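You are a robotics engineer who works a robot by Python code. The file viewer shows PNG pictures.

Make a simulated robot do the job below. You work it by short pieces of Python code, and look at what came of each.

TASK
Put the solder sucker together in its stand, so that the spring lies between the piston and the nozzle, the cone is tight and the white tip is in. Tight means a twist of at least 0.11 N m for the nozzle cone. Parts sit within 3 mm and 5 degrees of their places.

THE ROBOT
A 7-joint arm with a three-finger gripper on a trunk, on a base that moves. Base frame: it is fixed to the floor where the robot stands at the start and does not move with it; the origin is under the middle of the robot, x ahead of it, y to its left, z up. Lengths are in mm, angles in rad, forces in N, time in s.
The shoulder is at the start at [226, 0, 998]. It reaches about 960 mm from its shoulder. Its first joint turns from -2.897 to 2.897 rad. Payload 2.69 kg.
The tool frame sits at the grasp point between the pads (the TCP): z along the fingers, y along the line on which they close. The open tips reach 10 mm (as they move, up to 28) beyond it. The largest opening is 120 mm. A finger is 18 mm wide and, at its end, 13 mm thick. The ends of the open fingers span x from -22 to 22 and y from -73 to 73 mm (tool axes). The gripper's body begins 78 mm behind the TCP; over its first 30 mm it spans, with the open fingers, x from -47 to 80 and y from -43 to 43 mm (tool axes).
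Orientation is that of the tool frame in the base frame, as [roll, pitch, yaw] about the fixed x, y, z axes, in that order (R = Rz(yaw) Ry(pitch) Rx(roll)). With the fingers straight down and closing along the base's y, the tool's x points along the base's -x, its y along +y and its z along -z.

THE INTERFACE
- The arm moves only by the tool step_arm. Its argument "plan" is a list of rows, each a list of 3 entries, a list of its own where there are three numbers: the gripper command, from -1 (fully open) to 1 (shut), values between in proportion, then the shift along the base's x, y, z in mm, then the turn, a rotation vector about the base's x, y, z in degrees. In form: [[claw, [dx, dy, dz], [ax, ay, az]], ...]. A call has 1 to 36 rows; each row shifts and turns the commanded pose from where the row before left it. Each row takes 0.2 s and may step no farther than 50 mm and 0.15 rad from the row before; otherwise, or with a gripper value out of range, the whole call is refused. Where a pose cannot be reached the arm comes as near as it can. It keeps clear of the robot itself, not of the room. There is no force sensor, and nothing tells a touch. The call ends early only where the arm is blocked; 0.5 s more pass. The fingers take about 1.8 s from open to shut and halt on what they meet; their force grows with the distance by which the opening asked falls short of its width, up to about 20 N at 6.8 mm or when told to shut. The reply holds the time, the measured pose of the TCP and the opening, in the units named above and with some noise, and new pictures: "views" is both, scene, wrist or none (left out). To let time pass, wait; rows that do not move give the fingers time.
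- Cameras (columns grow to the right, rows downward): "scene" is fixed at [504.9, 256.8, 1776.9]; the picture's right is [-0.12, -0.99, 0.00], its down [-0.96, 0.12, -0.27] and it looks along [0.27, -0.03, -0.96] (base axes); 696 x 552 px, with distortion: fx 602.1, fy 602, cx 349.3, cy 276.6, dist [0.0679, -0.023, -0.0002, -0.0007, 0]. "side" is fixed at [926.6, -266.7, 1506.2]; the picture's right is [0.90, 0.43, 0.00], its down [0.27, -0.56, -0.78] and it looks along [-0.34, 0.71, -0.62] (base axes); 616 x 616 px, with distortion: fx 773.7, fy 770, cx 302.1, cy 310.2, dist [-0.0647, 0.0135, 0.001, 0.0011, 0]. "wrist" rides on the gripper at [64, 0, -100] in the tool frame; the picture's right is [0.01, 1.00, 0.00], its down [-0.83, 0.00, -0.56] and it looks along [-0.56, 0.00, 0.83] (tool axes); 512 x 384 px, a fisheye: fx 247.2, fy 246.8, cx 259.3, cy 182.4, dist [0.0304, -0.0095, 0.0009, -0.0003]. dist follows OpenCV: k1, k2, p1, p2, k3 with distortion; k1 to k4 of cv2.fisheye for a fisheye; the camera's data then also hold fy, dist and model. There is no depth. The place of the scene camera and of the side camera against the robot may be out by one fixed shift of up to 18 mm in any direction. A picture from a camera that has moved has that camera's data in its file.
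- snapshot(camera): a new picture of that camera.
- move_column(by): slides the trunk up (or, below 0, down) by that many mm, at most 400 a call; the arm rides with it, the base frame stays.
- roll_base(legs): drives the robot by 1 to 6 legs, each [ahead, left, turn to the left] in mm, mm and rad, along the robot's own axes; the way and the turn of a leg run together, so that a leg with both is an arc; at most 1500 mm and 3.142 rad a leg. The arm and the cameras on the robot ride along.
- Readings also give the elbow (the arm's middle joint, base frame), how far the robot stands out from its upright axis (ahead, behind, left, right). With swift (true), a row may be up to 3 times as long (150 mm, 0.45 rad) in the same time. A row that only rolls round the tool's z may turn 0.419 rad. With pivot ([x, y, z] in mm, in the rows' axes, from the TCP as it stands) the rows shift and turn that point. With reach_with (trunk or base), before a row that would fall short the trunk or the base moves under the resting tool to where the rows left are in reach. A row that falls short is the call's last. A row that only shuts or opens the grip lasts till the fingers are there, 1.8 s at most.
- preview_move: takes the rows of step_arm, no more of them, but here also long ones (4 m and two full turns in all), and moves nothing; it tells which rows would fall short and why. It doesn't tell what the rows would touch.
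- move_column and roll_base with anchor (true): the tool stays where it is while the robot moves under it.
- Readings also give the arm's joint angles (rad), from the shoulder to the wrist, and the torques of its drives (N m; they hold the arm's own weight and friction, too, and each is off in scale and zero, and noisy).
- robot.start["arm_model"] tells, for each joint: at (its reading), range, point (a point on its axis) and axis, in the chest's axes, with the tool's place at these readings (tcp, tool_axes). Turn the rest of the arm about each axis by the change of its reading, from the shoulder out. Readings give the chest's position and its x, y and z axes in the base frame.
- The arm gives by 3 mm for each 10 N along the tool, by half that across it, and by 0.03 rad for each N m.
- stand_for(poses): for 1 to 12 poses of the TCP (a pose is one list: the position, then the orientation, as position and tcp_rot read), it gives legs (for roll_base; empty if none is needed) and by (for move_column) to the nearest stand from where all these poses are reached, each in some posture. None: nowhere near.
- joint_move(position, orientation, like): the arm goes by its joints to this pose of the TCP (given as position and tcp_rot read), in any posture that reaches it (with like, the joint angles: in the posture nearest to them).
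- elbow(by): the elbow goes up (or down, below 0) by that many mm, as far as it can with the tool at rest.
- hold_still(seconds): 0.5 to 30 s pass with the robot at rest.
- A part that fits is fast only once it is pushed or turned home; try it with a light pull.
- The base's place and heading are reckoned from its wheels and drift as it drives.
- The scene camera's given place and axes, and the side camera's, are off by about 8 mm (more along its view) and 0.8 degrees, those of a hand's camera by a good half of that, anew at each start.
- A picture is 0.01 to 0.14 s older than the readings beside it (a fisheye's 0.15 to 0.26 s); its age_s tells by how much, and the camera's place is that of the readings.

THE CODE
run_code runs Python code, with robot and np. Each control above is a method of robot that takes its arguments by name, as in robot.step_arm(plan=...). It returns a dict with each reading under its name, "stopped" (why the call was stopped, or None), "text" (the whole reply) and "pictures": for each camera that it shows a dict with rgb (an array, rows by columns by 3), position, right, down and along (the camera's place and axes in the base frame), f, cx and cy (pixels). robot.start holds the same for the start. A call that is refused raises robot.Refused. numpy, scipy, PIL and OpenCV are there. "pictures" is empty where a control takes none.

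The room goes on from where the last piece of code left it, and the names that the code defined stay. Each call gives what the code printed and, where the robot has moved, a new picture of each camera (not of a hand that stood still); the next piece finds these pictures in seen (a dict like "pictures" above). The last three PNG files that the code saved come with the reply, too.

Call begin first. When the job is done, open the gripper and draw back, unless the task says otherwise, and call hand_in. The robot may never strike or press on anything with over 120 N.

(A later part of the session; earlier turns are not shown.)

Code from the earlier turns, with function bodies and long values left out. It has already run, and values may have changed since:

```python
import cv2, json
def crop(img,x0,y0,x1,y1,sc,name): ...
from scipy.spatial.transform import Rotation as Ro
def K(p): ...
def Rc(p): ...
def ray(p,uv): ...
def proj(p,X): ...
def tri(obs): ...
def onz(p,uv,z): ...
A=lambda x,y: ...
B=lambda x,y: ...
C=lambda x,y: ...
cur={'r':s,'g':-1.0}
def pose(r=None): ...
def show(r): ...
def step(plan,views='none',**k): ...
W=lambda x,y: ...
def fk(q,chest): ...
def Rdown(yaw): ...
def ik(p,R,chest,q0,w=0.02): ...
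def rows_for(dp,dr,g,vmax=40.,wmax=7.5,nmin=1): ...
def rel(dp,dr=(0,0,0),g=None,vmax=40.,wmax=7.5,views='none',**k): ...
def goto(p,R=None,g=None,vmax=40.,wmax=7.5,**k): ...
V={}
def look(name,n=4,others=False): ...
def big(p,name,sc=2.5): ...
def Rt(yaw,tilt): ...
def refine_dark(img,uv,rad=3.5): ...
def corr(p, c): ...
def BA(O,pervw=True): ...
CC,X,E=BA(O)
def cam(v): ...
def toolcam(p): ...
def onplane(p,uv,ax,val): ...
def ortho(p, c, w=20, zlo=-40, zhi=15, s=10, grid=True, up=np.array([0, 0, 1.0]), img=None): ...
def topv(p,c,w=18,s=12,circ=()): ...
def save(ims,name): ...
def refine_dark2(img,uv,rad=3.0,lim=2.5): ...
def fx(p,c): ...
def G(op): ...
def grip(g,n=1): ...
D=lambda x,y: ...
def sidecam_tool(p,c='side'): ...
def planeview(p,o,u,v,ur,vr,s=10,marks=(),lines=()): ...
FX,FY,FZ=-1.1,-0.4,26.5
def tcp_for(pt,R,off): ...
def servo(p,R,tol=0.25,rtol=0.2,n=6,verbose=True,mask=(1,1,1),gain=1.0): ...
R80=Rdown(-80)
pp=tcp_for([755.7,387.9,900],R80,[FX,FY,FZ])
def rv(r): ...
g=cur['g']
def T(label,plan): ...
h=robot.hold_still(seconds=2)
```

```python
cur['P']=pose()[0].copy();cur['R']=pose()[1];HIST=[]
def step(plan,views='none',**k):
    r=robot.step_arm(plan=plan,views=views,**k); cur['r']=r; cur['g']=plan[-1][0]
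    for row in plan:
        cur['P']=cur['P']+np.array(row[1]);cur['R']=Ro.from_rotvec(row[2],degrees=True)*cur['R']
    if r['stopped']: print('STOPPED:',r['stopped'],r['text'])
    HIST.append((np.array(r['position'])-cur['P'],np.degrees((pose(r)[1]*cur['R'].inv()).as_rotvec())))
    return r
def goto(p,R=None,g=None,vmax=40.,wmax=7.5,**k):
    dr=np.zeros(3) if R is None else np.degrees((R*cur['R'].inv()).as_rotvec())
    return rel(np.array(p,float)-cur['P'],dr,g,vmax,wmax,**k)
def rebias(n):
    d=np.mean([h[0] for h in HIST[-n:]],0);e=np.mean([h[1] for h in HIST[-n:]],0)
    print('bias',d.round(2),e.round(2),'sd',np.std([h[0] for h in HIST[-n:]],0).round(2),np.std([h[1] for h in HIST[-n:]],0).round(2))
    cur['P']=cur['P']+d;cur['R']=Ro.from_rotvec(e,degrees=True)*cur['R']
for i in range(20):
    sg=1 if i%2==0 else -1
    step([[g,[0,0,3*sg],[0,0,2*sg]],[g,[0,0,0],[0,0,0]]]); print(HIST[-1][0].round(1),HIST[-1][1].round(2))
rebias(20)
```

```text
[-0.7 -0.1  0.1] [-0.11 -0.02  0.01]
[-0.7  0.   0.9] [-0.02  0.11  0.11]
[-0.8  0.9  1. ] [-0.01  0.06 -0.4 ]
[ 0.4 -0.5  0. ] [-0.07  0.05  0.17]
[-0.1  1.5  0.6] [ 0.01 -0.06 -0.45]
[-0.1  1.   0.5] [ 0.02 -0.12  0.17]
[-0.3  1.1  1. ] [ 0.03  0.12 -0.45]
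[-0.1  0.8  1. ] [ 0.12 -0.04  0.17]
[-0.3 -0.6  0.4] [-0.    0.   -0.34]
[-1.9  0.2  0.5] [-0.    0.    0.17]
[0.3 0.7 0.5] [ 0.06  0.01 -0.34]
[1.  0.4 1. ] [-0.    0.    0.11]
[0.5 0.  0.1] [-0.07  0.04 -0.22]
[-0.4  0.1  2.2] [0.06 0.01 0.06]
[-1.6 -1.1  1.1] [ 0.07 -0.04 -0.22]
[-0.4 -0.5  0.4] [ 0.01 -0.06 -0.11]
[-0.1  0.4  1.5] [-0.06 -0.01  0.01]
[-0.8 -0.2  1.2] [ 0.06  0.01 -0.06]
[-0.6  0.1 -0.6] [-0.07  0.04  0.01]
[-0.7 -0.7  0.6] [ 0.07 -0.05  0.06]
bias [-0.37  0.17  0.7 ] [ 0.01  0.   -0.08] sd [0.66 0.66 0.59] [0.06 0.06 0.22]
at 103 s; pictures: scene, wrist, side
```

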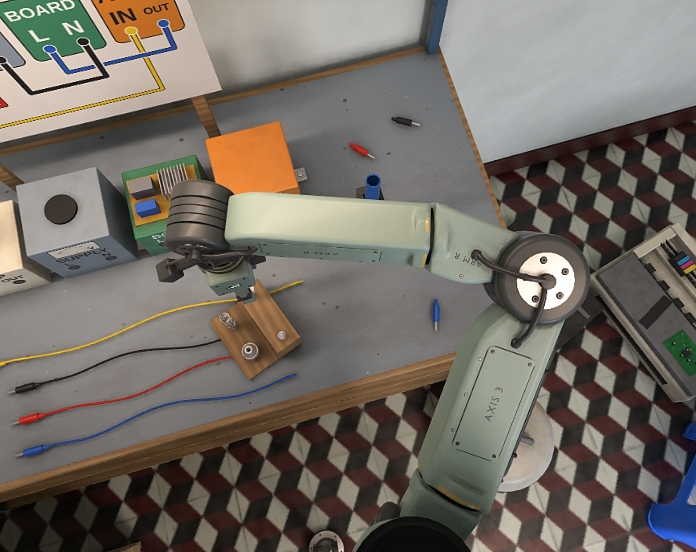

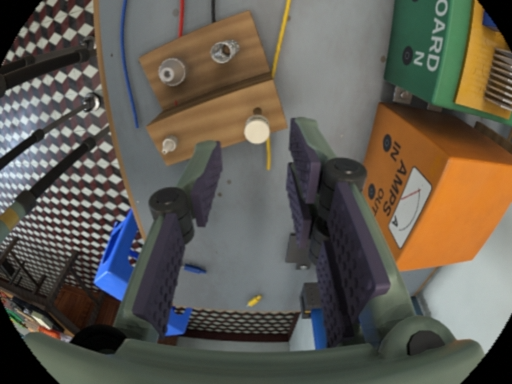

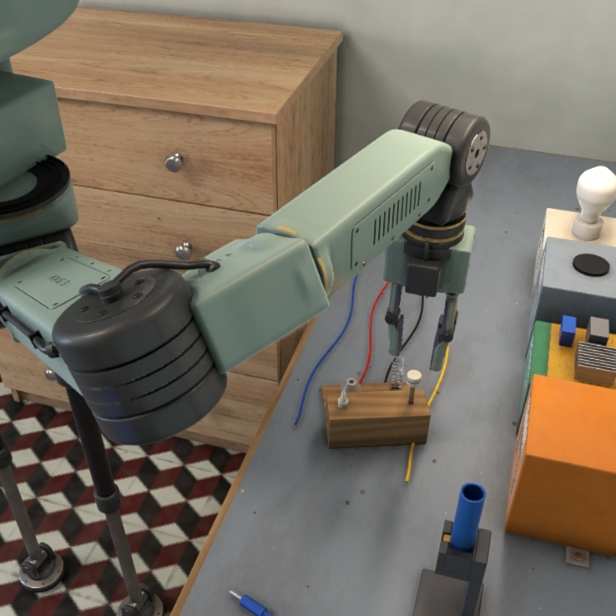

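```python
def settle(p,R,tol=0.45,ztol=0.7,n=25):
    goto(p,R,vmax=8)
    for i in range(n):
        e=pose()[0]-p
        if np.hypot(e[0],e[1])<tol and abs(e[2])<ztol: break
        g=cur['g'];step([[g,[0,0,1.2],[0,0,0]],[g,[0,0,-1.2],[0,0,0]],[g,[0,0,0],[0,0,0]]])
    print('settled after',i,'err',(pose()[0]-p).round(2),np.degrees((pose()[1]*R.inv()).as_rotvec()).round(2))
pp=tcp_for([755.7,387.9,890],R80,[FX,FY,FZ]);goto(pp,R80,vmax=10);p=look('p0')
print('piston seen at',onz(cam(p),refine_uv:=proj(cam(p),X['pis']),878.8))
pp=tcp_for([755.7,387.9,871],R80,[FX,FY,FZ])
settle(pp,R80);p1=look('p1',others=True);show(cur['r'])
save([topv(cam(p),X['pis'],w=25,circ=[8.3]),topv(cam(p1),X['pis'],w=25,circ=[8.3])],'a.png')
save([ortho(fx(p1,'side'),X['pis'],40,-60,40,s=8),cv2.resize(p1['rgb'][70:270,170:350],None,fx=4,fy=4,interpolation=cv2.INTER_CUBIC)],'b.png')
```

```text
piston seen at [755.7 388.  878.8]
settled after 14 err [ 0.3  -0.15  0.4 ] [ 0.18 -0.06 -0.25]
t 116.0 pos [756.1, 388.9, 897.9] rot [3.14, -0.003, 1.741] open 35.9 stopped None
  q [0.637, 1.866, -1.447, 2.019, -1.251, 1.548, -0.34] tq [-0.36, 15.78, 9.03, -2.47, 0.07, 0.01, -0.15] elbow [663.7, 40.3, 1130.2]
at 116 s; pictures: scene, wrist, side, a.png, b.png
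```

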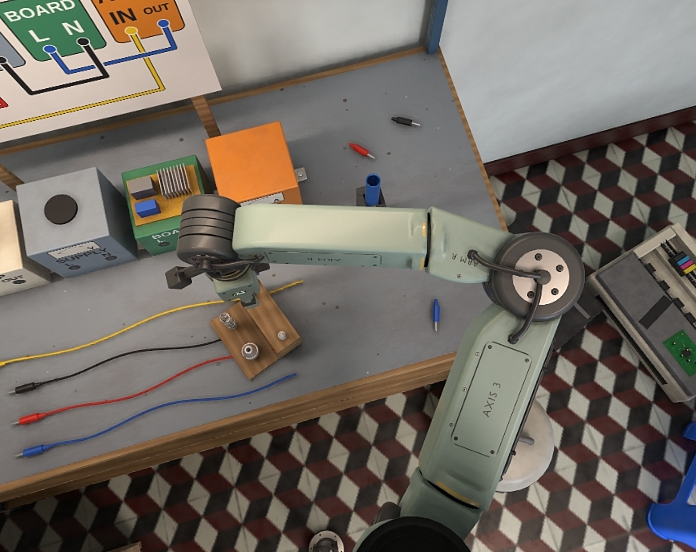

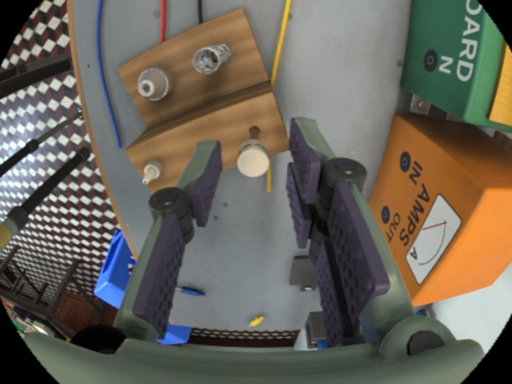

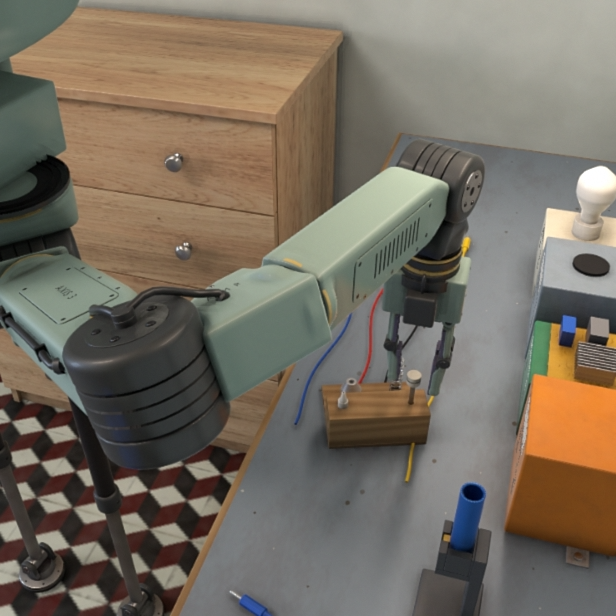

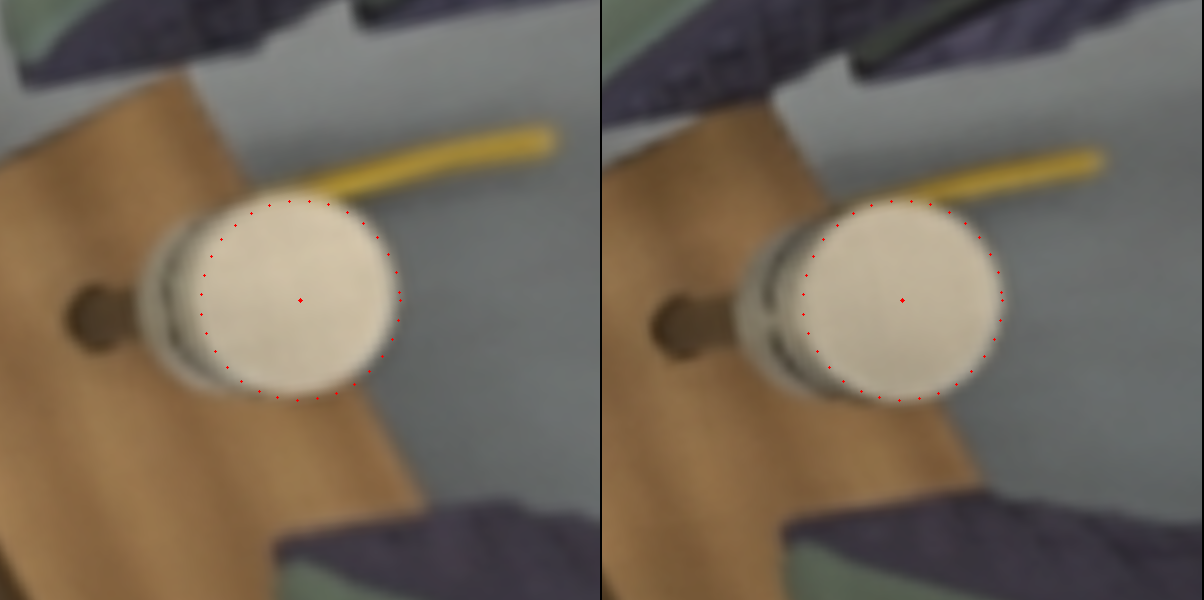

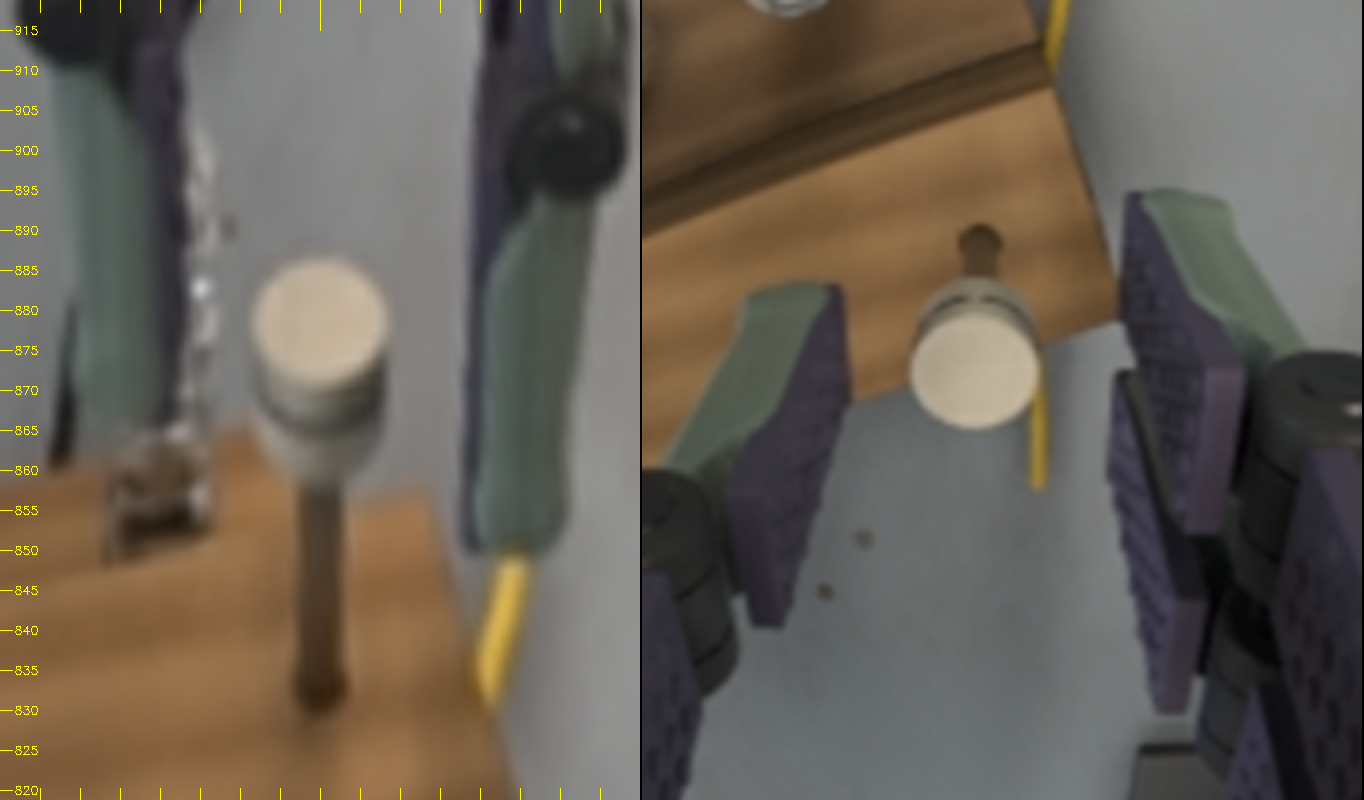

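```python
r=grip(G(20),2);show(r)
r=grip(G(13),2);show(r)
r=grip(G(8),2);show(r)
p1=look('p2',others=True);show(cur['r'])
save([ortho(fx(p1,'side'),X['pis'],40,-60,40,s=8),cv2.resize(p1['rgb'][70:270,170:350],None,fx=4,fy=4,interpolation=cv2.INTER_CUBIC)],'b.png')
```

```text
t 117.0 pos [756.1, 388.9, 897.9] rot [3.138, -0.003, 1.741] open 20.1 stopped None
  q [0.637, 1.866, -1.447, 2.019, -1.251, 1.548, -0.34] tq [-0.12, 14.89, 8.69, -2.53, 0.06, -0.04, -0.14] elbow [663.7, 40.3, 1130.2]
t 118.0 pos [756.1, 388.9, 897.9] rot [3.138, -0.003, 1.741] open 16.0 stopped None
  q [0.637, 1.866, -1.447, 2.019, -1.253, 1.548, -0.34] tq [-0.35, 15.38, 8.7, -2.54, 0.09, -0.08, -0.14] elbow [663.7, 40.3, 1130.2]
t 118.8 pos [756.1, 388.9, 897.8] rot [3.138, -0.003, 1.741] open 16.0 stopped None
  q [0.637, 1.866, -1.447, 2.019, -1.253, 1.548, -0.34] tq [-0.62, 15.6, 9.07, -2.43, 0.07, 0.03, -0.09] elbow [663.7, 40.3, 1130.2]
t 119.3 pos [756.1, 388.9, 897.8] rot [3.138, -0.003, 1.741] open 16.0 stopped None
  q [0.637, 1.866, -1.447, 2.019, -1.253, 1.548, -0.34] tq [-0.48, 15.51, 8.97, -2.86, 0.07, -0.01, -0.11] elbow [663.7, 40.3, 1130.2]
at 119 s; pictures: scene, wrist, side, b.png
```

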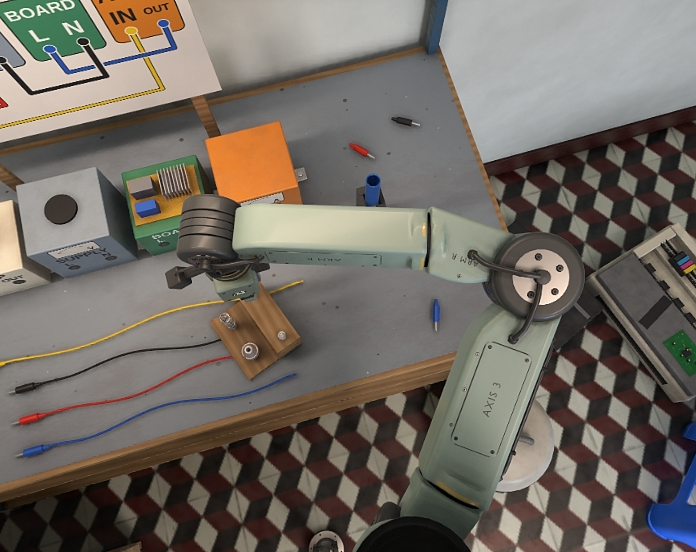

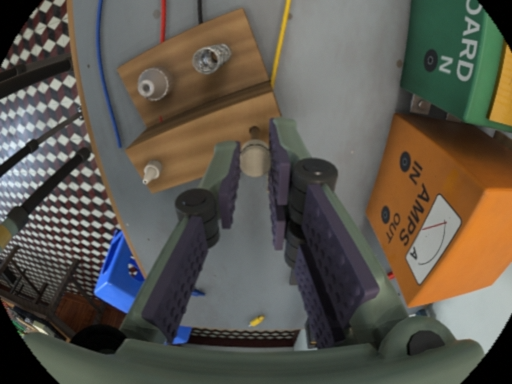

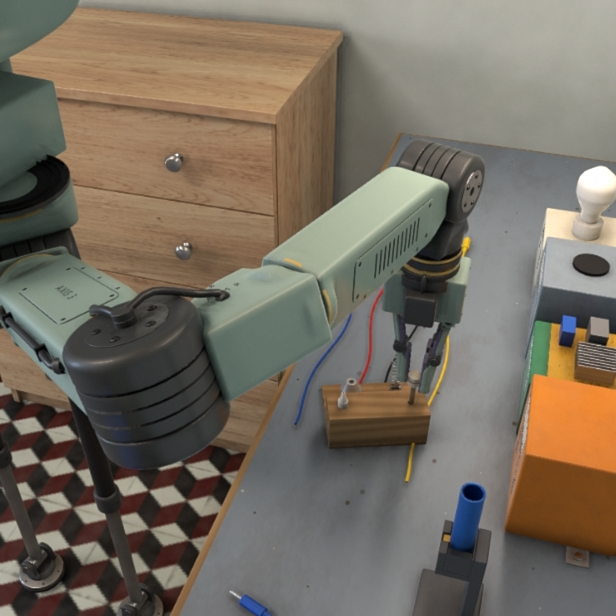

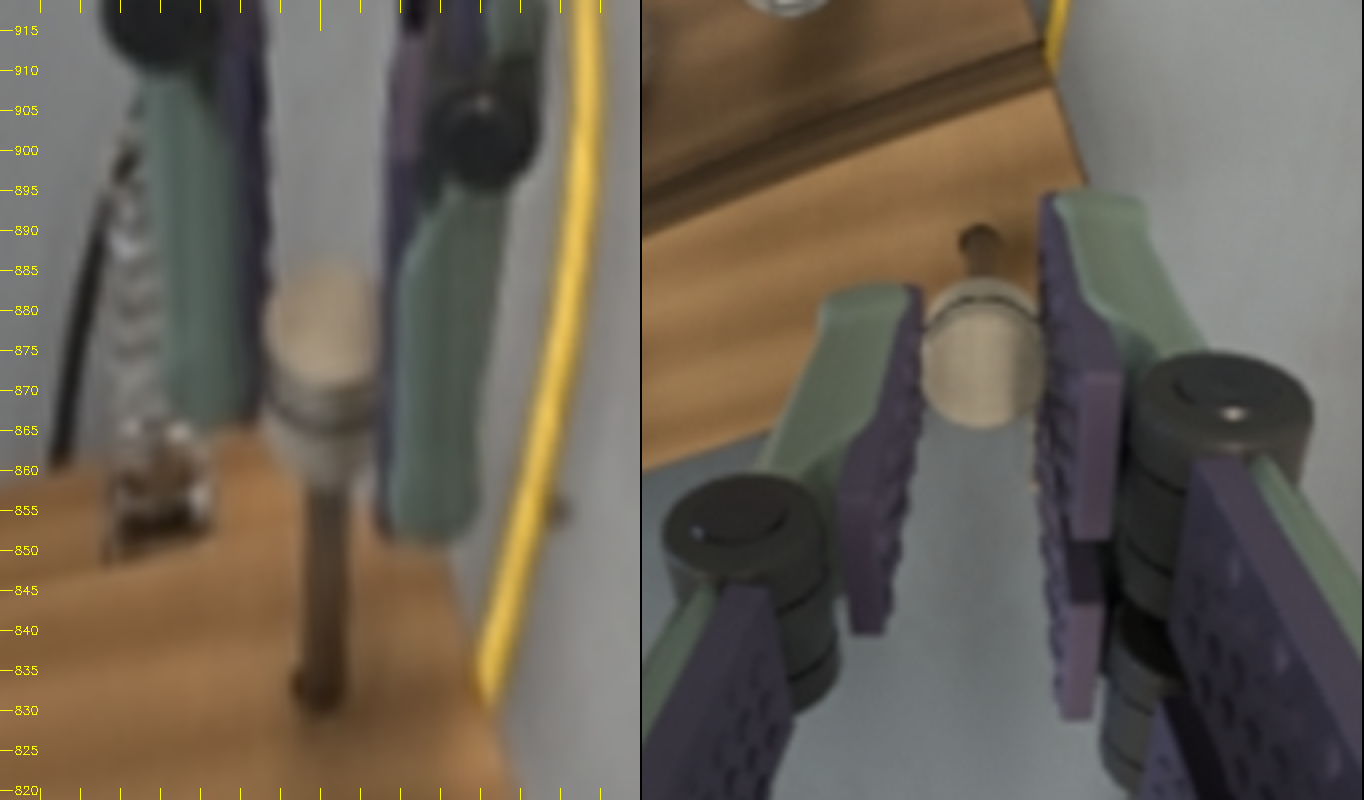

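```python
r=rel([-0.5,-0.1,20],vmax=5);show(r);pa=look('p3',others=True)
r=rel([0,0,45],vmax=6);show(r);pb=look('p4',others=True)
save([ortho(fx(q,'side'),X['pis'],25,-60,80,s=6) for q in(pa,pb)]+[cv2.resize(pb['rgb'][50:250,190:330],None,fx=4,fy=4,interpolation=cv2.INTER_CUBIC)],'b.png')
```

```text
t 120.6 pos [755.4, 388.6, 917.1] rot [3.137, -0.003, 1.741] open 16.0 stopped None
  q [0.639, 1.888, -1.41, 2.005, -1.218, 1.573, -0.344] tq [-0.05, 14.56, 8.57, -2.51, 0.14, -0.05, -0.15] elbow [662.1, 43.6, 1137.7]
t 123.1 pos [755.9, 389.5, 961.5] rot [3.138, -0.003, 1.741] open 16.0 stopped None
  q [0.639, 1.937, -1.333, 1.95, -1.143, 1.639, -0.368] tq [-0.63, 15.7, 8.45, -3.58, 0.05, 0.07, -0.1] elbow [654.0, 41.7, 1156.7]
at 124 s; pictures: scene, wrist, side, b.png
```

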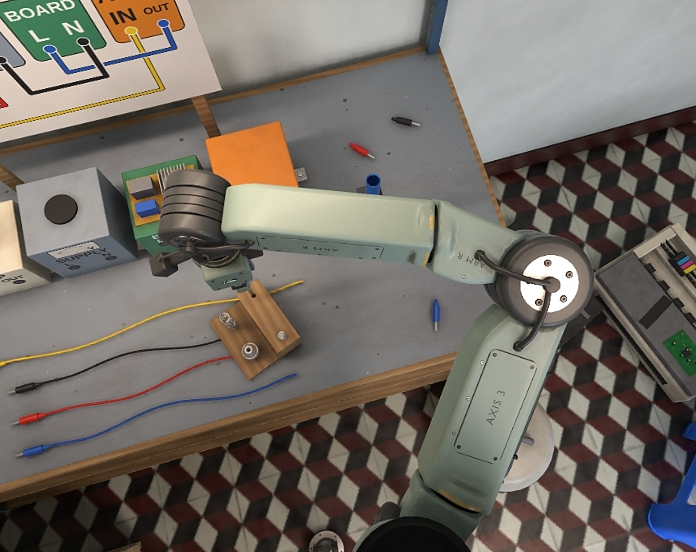

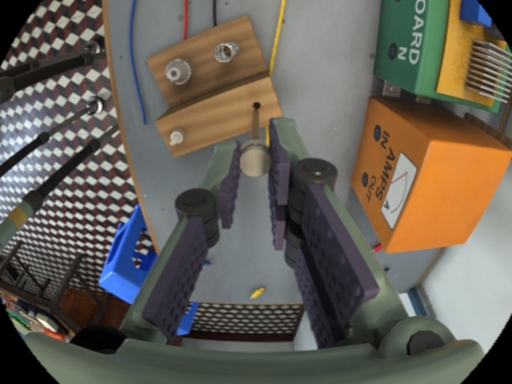

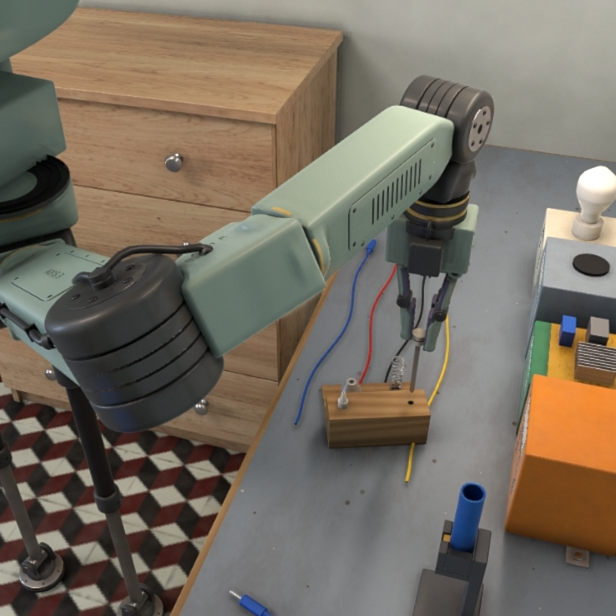

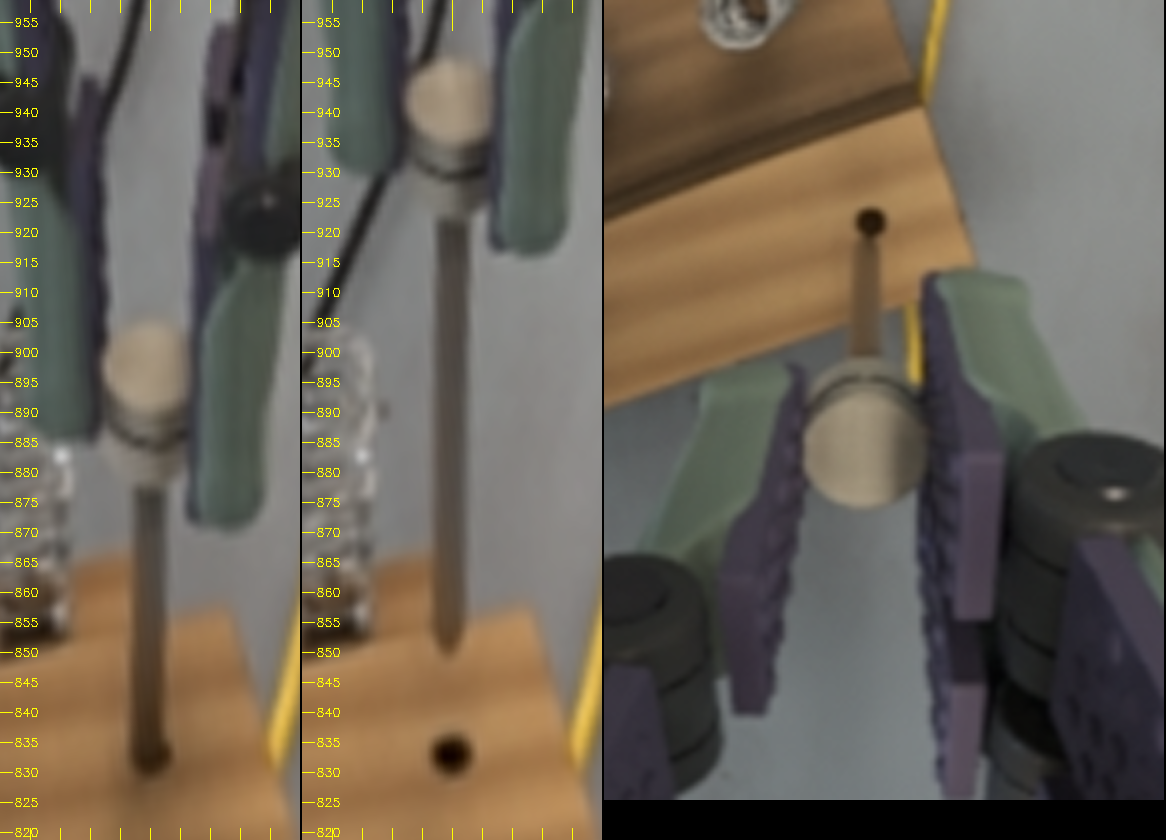

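```python
tc=toolcam(pb)
circ=lambda cx,cy,r_:[(cx+r_*np.cos(t),cy+r_*np.sin(t)) for t in np.arange(0,6.28,.2)]+[(cx,cy)]
save([planeview(tc,[0,0,19],[0,1,0],[-1,0,0],(-15,15),(-18,15),s=16,marks=circ(0.3,1.1,8.3)),planeview(tc,[-1.1,0,0],[0,1,0],[0,0,-1],(-15,15),(-125,-5),s=7)],'a.png')
tgt=tcp_for([873.6,180.9,1095],R80,[-1.1,0.3,0])
print(robot.preview_move(plan=[[cur['g'],[0,0,1095-cur['P'][2]],[0,0,0]],[cur['g'],[tgt[0]-cur['P'][0],tgt[1]-cur['P'][1],0],[0,0,0]],[cur['g'],[0,0,-130],[0,0,0]]])['text'])
goto([cur['P'][0],cur['P'][1],1095],R80,vmax=20);show(cur['r'])
goto(tgt,R80,vmax=20);show(cur['r']);print(HIST[-2:])
pc=look('p5',others=True)
save([ortho(fx(pc,'side'),X['bar'],30,-40,130,s=5),cv2.resize(pc['rgb'][50:250,190:330],None,fx=4,fy=4,interpolation=cv2.INTER_CUBIC)],'b.png')
```

```text
every row is in reach
t 125.6 pos [753.7, 389.7, 1094.6] rot [3.138, -0.003, 1.741] open 16.0 stopped None
  q [0.604, 2.089, -1.162, 1.703, -0.977, 1.848, -0.442] tq [-0.33, 14.38, 7.64, -4.54, 0.0, -0.11, -0.11] elbow [636.7, 65.9, 1214.2]
t 128.5 pos [870.4, 182.4, 1092.4] rot [3.14, -0.003, 1.741] open 16.0 stopped None
  q [0.846, 1.963, -1.18, 1.414, -1.208, 1.988, -1.014] tq [-0.37, 19.58, 8.46, -1.83, 0.05, -0.16, -0.07] elbow [605.3, -10.3, 1170.2]
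[(array([-1.70291011,  0.7472522 , -0.4       ]), array([ 0.20464568, -0.17331214, -0.24835618])), (array([-2.71354468,  0.46880592, -2.6       ]), array([ 0.18499153, -0.06041864, -0.24818451]))]
at 129 s; pictures: scene, wrist, side, a.png, b.png
```

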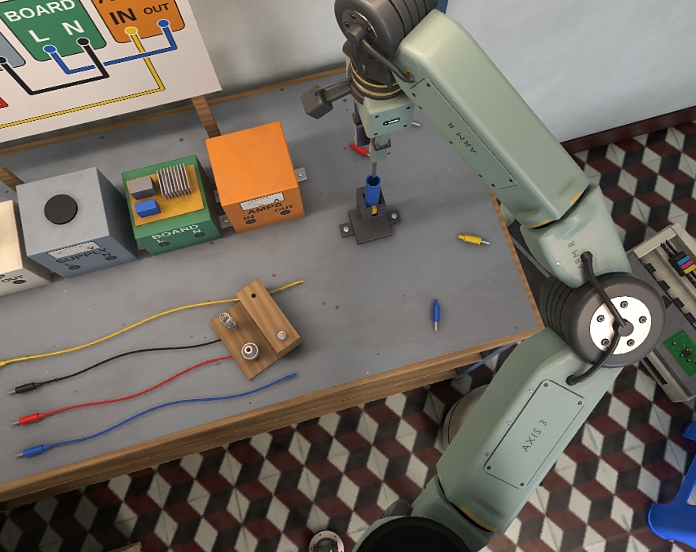

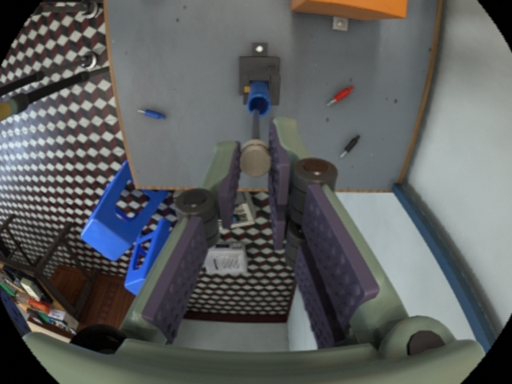

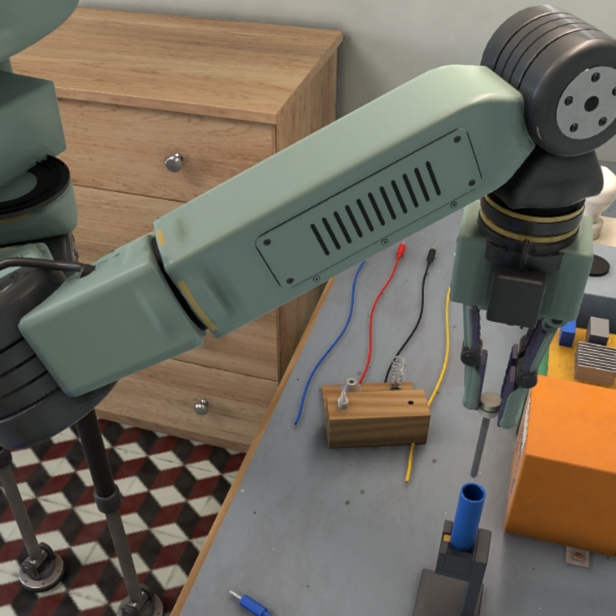

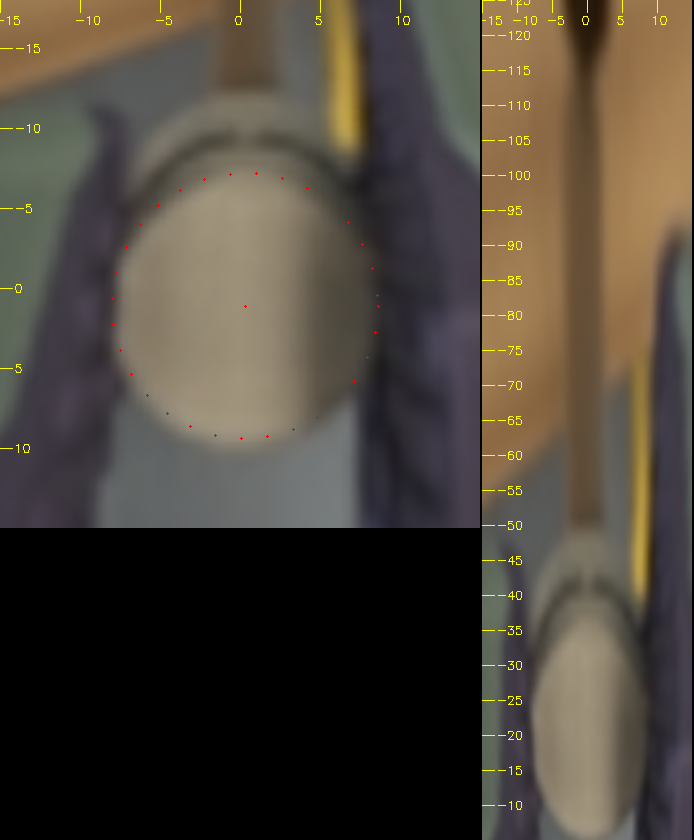

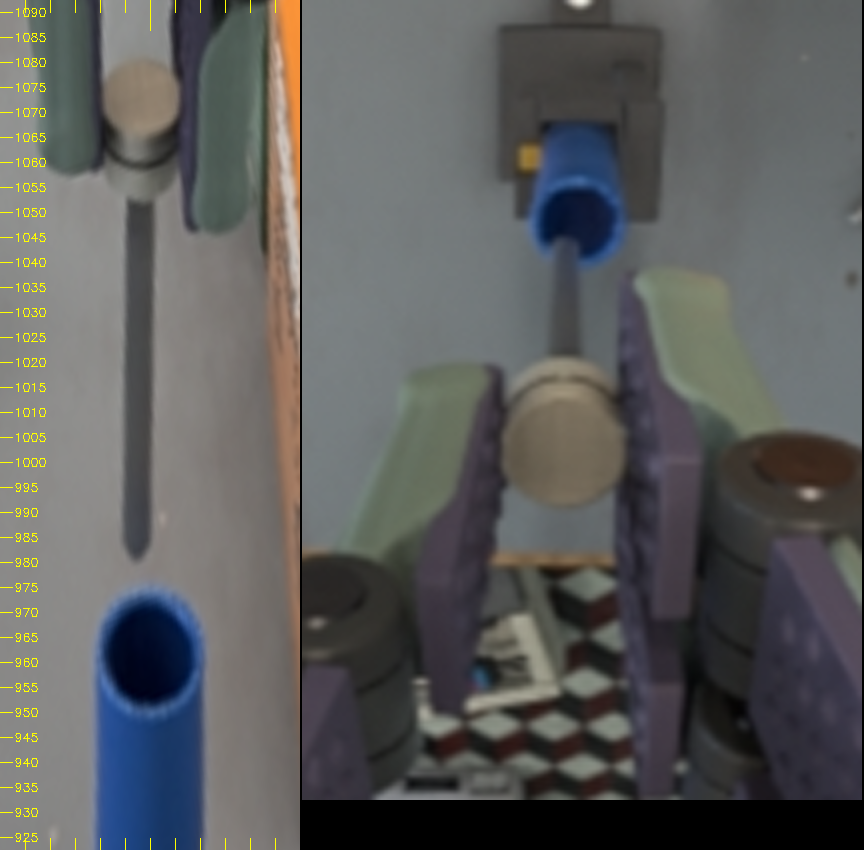

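```python
BAR=np.array([873.6,180.9,962.4]); offP=[-1.3,0.2,0]
def st(r): print('  t',r['clock'],'pos',r['position'],'lag',HIST[-1][0].round(1),HIST[-1][1].round(2),'open',r['opening'],'tq',r['joint torques'])
for i in range(3):
    r=rel([0,0,-2 if i%2==0 else 2]);st(r)
for z in(1080,1060,1040,1025):
    r=goto(tcp_for([BAR[0]+0.8,BAR[1],z],R80,offP),R80,vmax=5);st(r)
pc=look('p6',others=True)
save([ortho(fx(pc,'side'),X['bar'],30,-40,70,s=8),cv2.resize(pc['rgb'][70:210,200:320],None,fx=6,fy=6,interpolation=cv2.INTER_CUBIC)],'b.png')
```

```text
t 129.5 pos [872.0, 182.1, 1093.2] lag [-1.1  0.2  0.2] [ 0.2  -0.17 -0.25] open 16.0 tq [0.05, 18.34, 7.98, -1.83, 0.06, -0.09, -0.06]
  t 130.2 pos [872.6, 181.4, 1094.8] lag [-0.5 -0.5 -0.2] [ 0.2  -0.17 -0.25] open 16.0 tq [-0.82, 19.23, 8.5, -2.62, 0.14, 0.07, -0.22]
  t 130.7 pos [872.6, 182.0, 1092.9] lag [-0.5  0.1 -0.1] [ 0.2  -0.17 -0.25] open 16.0 tq [0.19, 18.48, 8.24, -1.86, 0.11, -0.08, -0.12]
  t 131.8 pos [874.0, 181.2, 1077.3] lag [ 0.  -0.9 -2.7] [ 0.2  -0.17 -0.25] open 16.0 tq [-0.29, 19.44, 7.96, -2.44, 0.16, -0.04, -0.15]
  t 133.1 pos [873.8, 182.3, 1060.3] lag [-0.2  0.2  0.3] [ 0.2  -0.17 -0.25] open 16.0 tq [0.36, 19.11, 8.49, -2.77, 0.14, 0.01, -0.09]
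  t 134.3 pos [874.4, 181.4, 1038.9] lag [ 0.4 -0.7 -1.1] [ 0.09 -0.19 -0.25] open 16.0 tq [-0.23, 18.91, 8.54, -1.96, 0.12, -0.04, -0.11]
  t 135.3 pos [873.9, 180.8, 1023.6] lag [-0.1 -1.3 -1.4] [ 0.18 -0.06 -0.25] open 16.0 tq [-0.64, 17.97, 9.09, -2.45, 0.16, -0.06, -0.08]
at 136 s; pictures: scene, wrist, side, b.png
```

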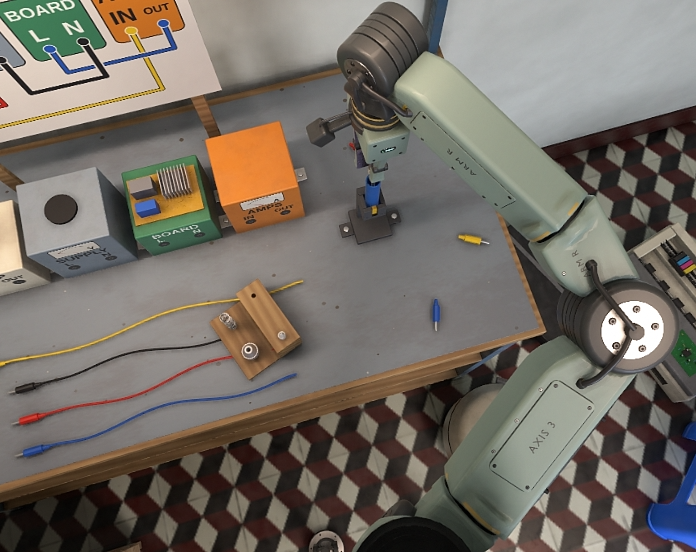

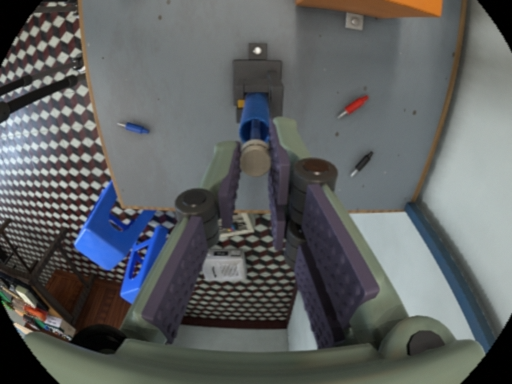

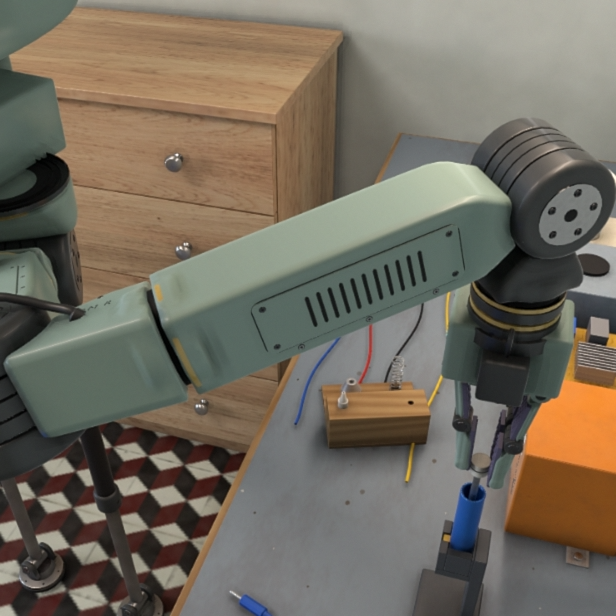

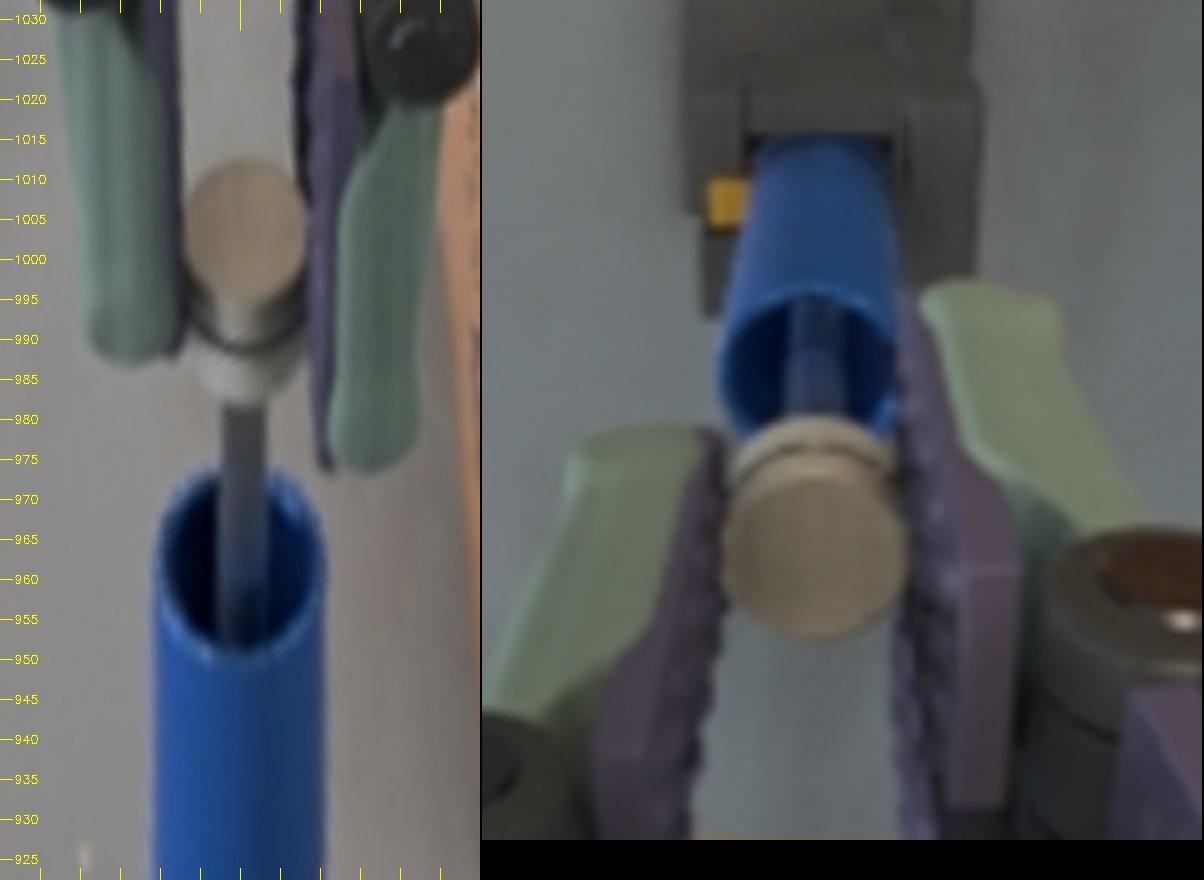

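```python
def tv(p,z,c=(-1.3,0.2),rs=(8.8,11),w=16,s=14):
    t=toolcam(p);m=[]
    for r_ in rs:m+=circ(c[1],-c[0],r_)
    return planeview(t,[0,0,z],[0,1,0],[-1,0,0],(-w,w),(-w,w),s=s,marks=m)
ims=[tv(pc,pc['tcp'][2]-BAR[2])]
for z in(1015,1007):
    r=goto(tcp_for([BAR[0]+0.2,BAR[1]+0.3,z],R80,offP),R80,vmax=3);st(r)
pt=tcp_for([BAR[0],BAR[1],1000],R80,offP)
settle(pt,R80);st(cur['r'])
pc=look('p7',others=True)
save(ims+[tv(pc,pc['tcp'][2]-BAR[2]),tv(pc,19,rs=[8.3])],'a.png')
save([ortho(fx(pc,'side'),X['bar'],30,-30,40,s=12),cv2.resize(pc['rgb'][70:210,200:320],None,fx=6,fy=6,interpolation=cv2.INTER_CUBIC)],'b.png')
```

```text
t 137.2 pos [872.4, 182.8, 1014.4] lag [-1.   0.4 -0.6] [ 0.2  -0.17 -0.25] open 16.0 tq [-0.07, 18.62, 9.23, -2.21, 0.13, -0.08, -0.15]
  t 138.1 pos [873.3, 183.1, 1006.1] lag [-0.1  0.7 -0.9] [ 0.18 -0.06 -0.25] open 16.0 tq [-0.33, 18.29, 9.11, -2.27, 0.04, -0.14, -0.11]
settled after 24 err [ 1.22  0.85 -0.8 ] [ 0.2  -0.17 -0.25]
  t 156.4 pos [874.4, 183.0, 999.2] lag [ 1.2  0.9 -0.8] [ 0.2  -0.17 -0.25] open 16.0 tq [0.08, 18.31, 8.62, -2.06, 0.01, -0.12, -0.06]
at 157 s; pictures: scene, wrist, side, a.png, b.png
```

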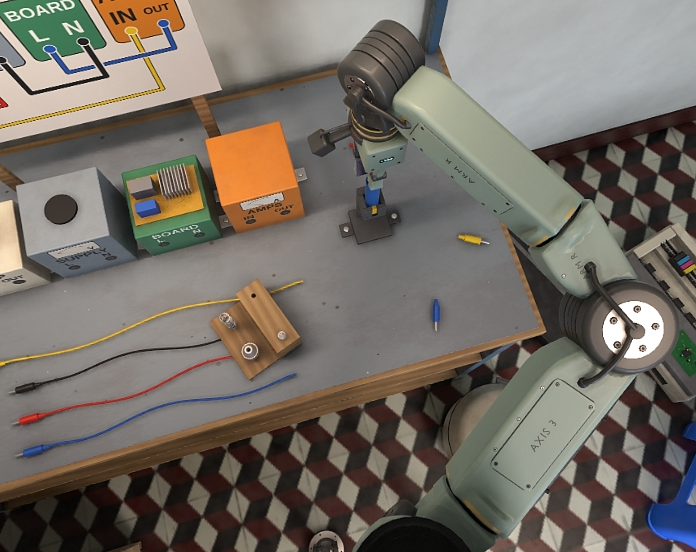

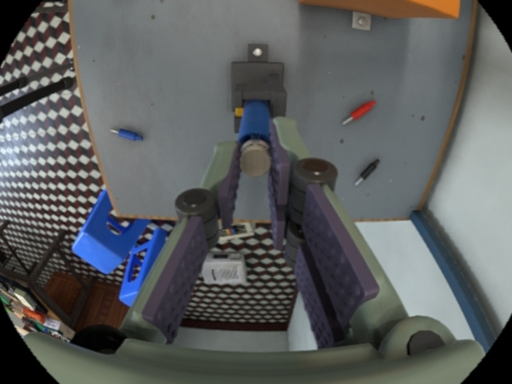

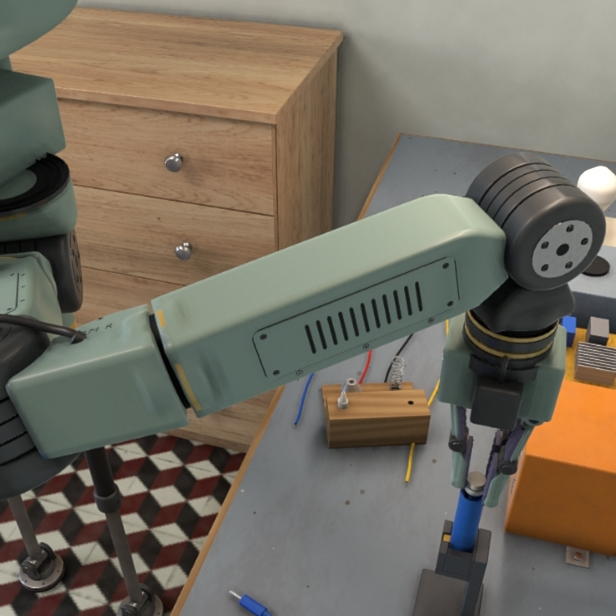

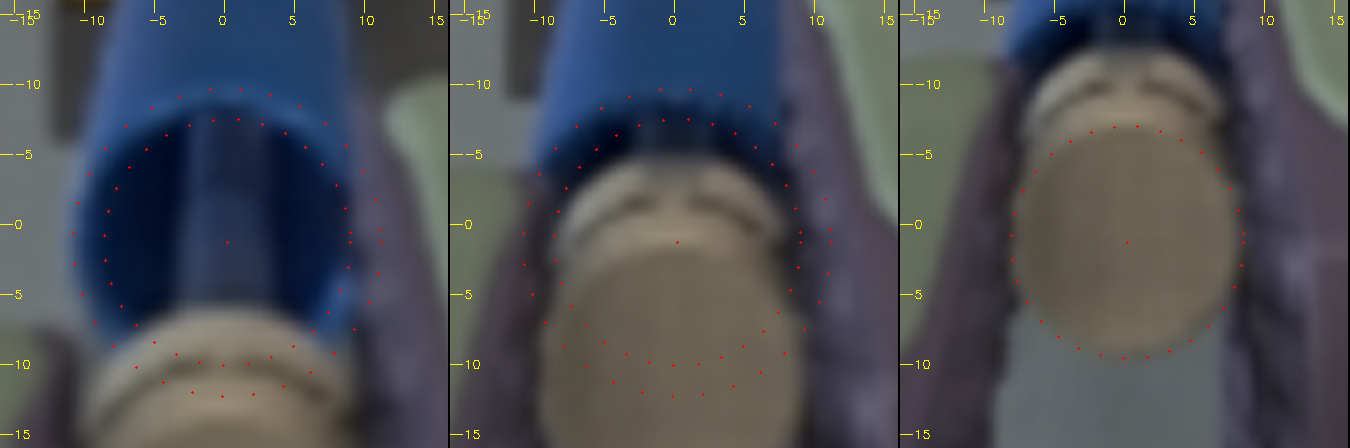

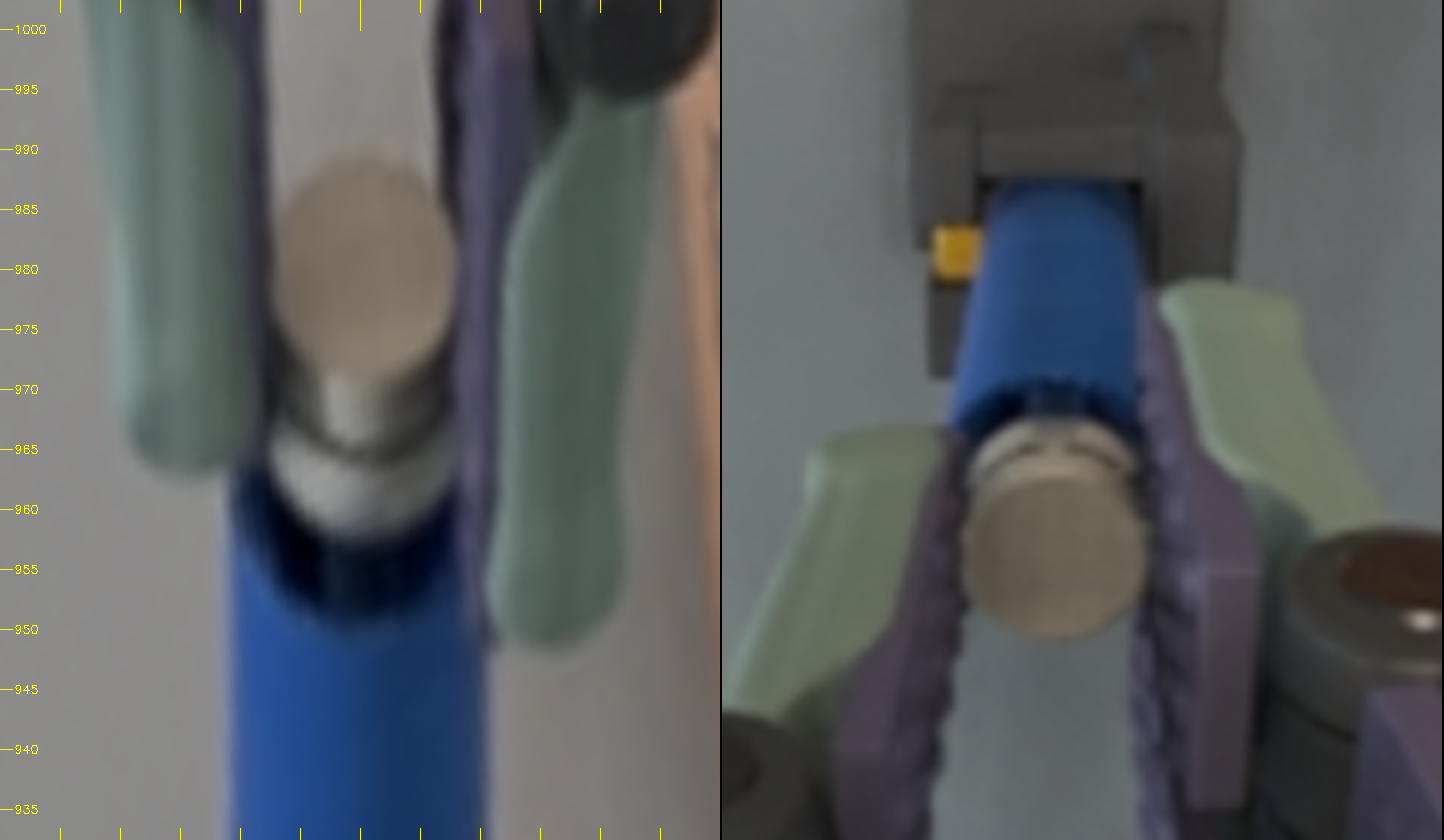

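```python
H=np.array([h[0] for h in HIST[-26:]]);print(H.round(1));print(H.mean(0),H.std(0))
t=toolcam(pc)
def enh(im,lo=0,hi=140): return np.clip((im.astype(float)-lo)*255/(hi-lo),0,255).astype(np.uint8)
save([enh(tv(pc,pc['tcp'][2]-BAR[2],w=16,s=20)),enh(tv(V['p6'],V['p6']['tcp'][2]-BAR[2],c=(-0.2,-0.6),w=16,s=20))],'a.png')
```

```text
[[-0.2  0.9 -0.4]
 [-0.3  0.8 -0.4]
 [-1.6 -0.1 -0.6]
 [-0.7 -1.5 -0.6]
 [-1.5  0.7  0.7]
 [-1.5  0.7  0.7]
 [-1.5  0.6  0.7]
 [-1.4  0.6  0.7]
 [-1.5  0.6  0.6]
 [-1.5  0.6  0.7]
 [-0.9 -0.5 -0.4]
 [-1.  -0.5 -0.9]
 [-1.5 -1.4 -0.1]
 [-1.6 -1.3 -0.2]
 [-0.9 -0.4 -1.5]
 [-0.7 -0.9 -0.4]
 [-0.7 -0.9 -0.4]
 [-0.7 -1.   0. ]
 [-0.6 -1.  -0.2]
 [-0.7 -1.  -0.2]
 [-1.4  0.2 -0.8]
 [-1.4  1.3 -1.3]
 [-1.3  1.4 -1. ]
 [-1.1  0.5 -1.2]
 [ 1.2  0.9 -1.1]
 [ 1.2  0.9 -0.8]]
[-0.89268043 -0.03782814 -0.32307692] [0.73520918 0.89051544 0.66292342]
at 157 s; pictures: a.png
```

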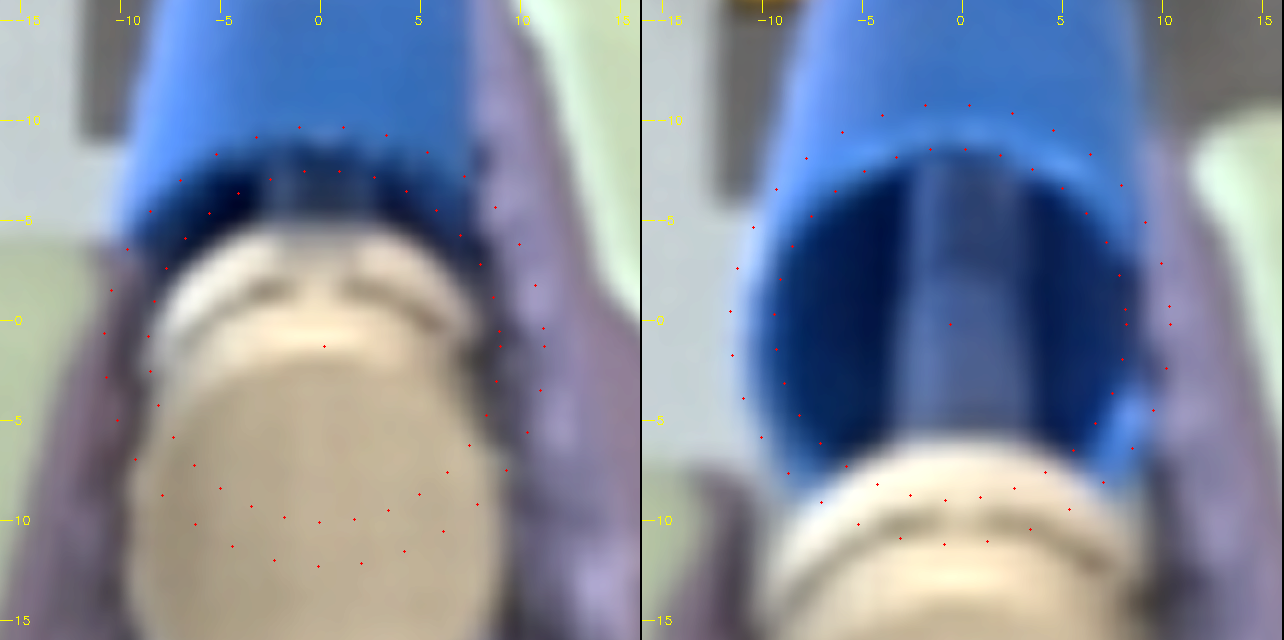

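```python
for z in(997,995,993,991.5):
    r=goto(np.r_[pt[0]+1.0,pt[1],z],R80,vmax=1.5);st(r)
pc=look('p8',others=True)
save([ortho(fx(pc,'side'),X['bar'],30,-30,40,s=12),cv2.resize(pc['rgb'][70:210,200:320],None,fx=6,fy=6,interpolation=cv2.INTER_CUBIC)],'b.png')
```

```text
t 157.8 pos [874.1, 182.9, 997.5] lag [-0.1  0.8  0.5] [ 0.2  -0.17 -0.25] open 16.0 tq [-0.24, 18.27, 8.94, -2.19, 0.05, -0.12, -0.16]
  t 158.6 pos [872.9, 182.5, 994.5] lag [-1.3  0.4 -0.5] [ 0.2  -0.17 -0.25] open 16.0 tq [-0.36, 18.51, 9.23, -2.52, 0.05, -0.08, -0.11]
  t 159.3 pos [874.5, 182.1, 993.1] lag [ 0.3 -0.   0.1] [ 0.2  -0.17 -0.25] open 16.0 tq [-0.13, 18.17, 9.19, -2.21, 0.05, -0.16, -0.17]
  t 159.7 pos [873.9, 182.7, 990.3] lag [-0.3  0.6 -1.2] [ 0.18 -0.06 -0.25] open 16.0 tq [-0.44, 18.29, 9.14, -2.36, -0.01, -0.1, -0.01]
at 160 s; pictures: scene, wrist, side, b.png
```

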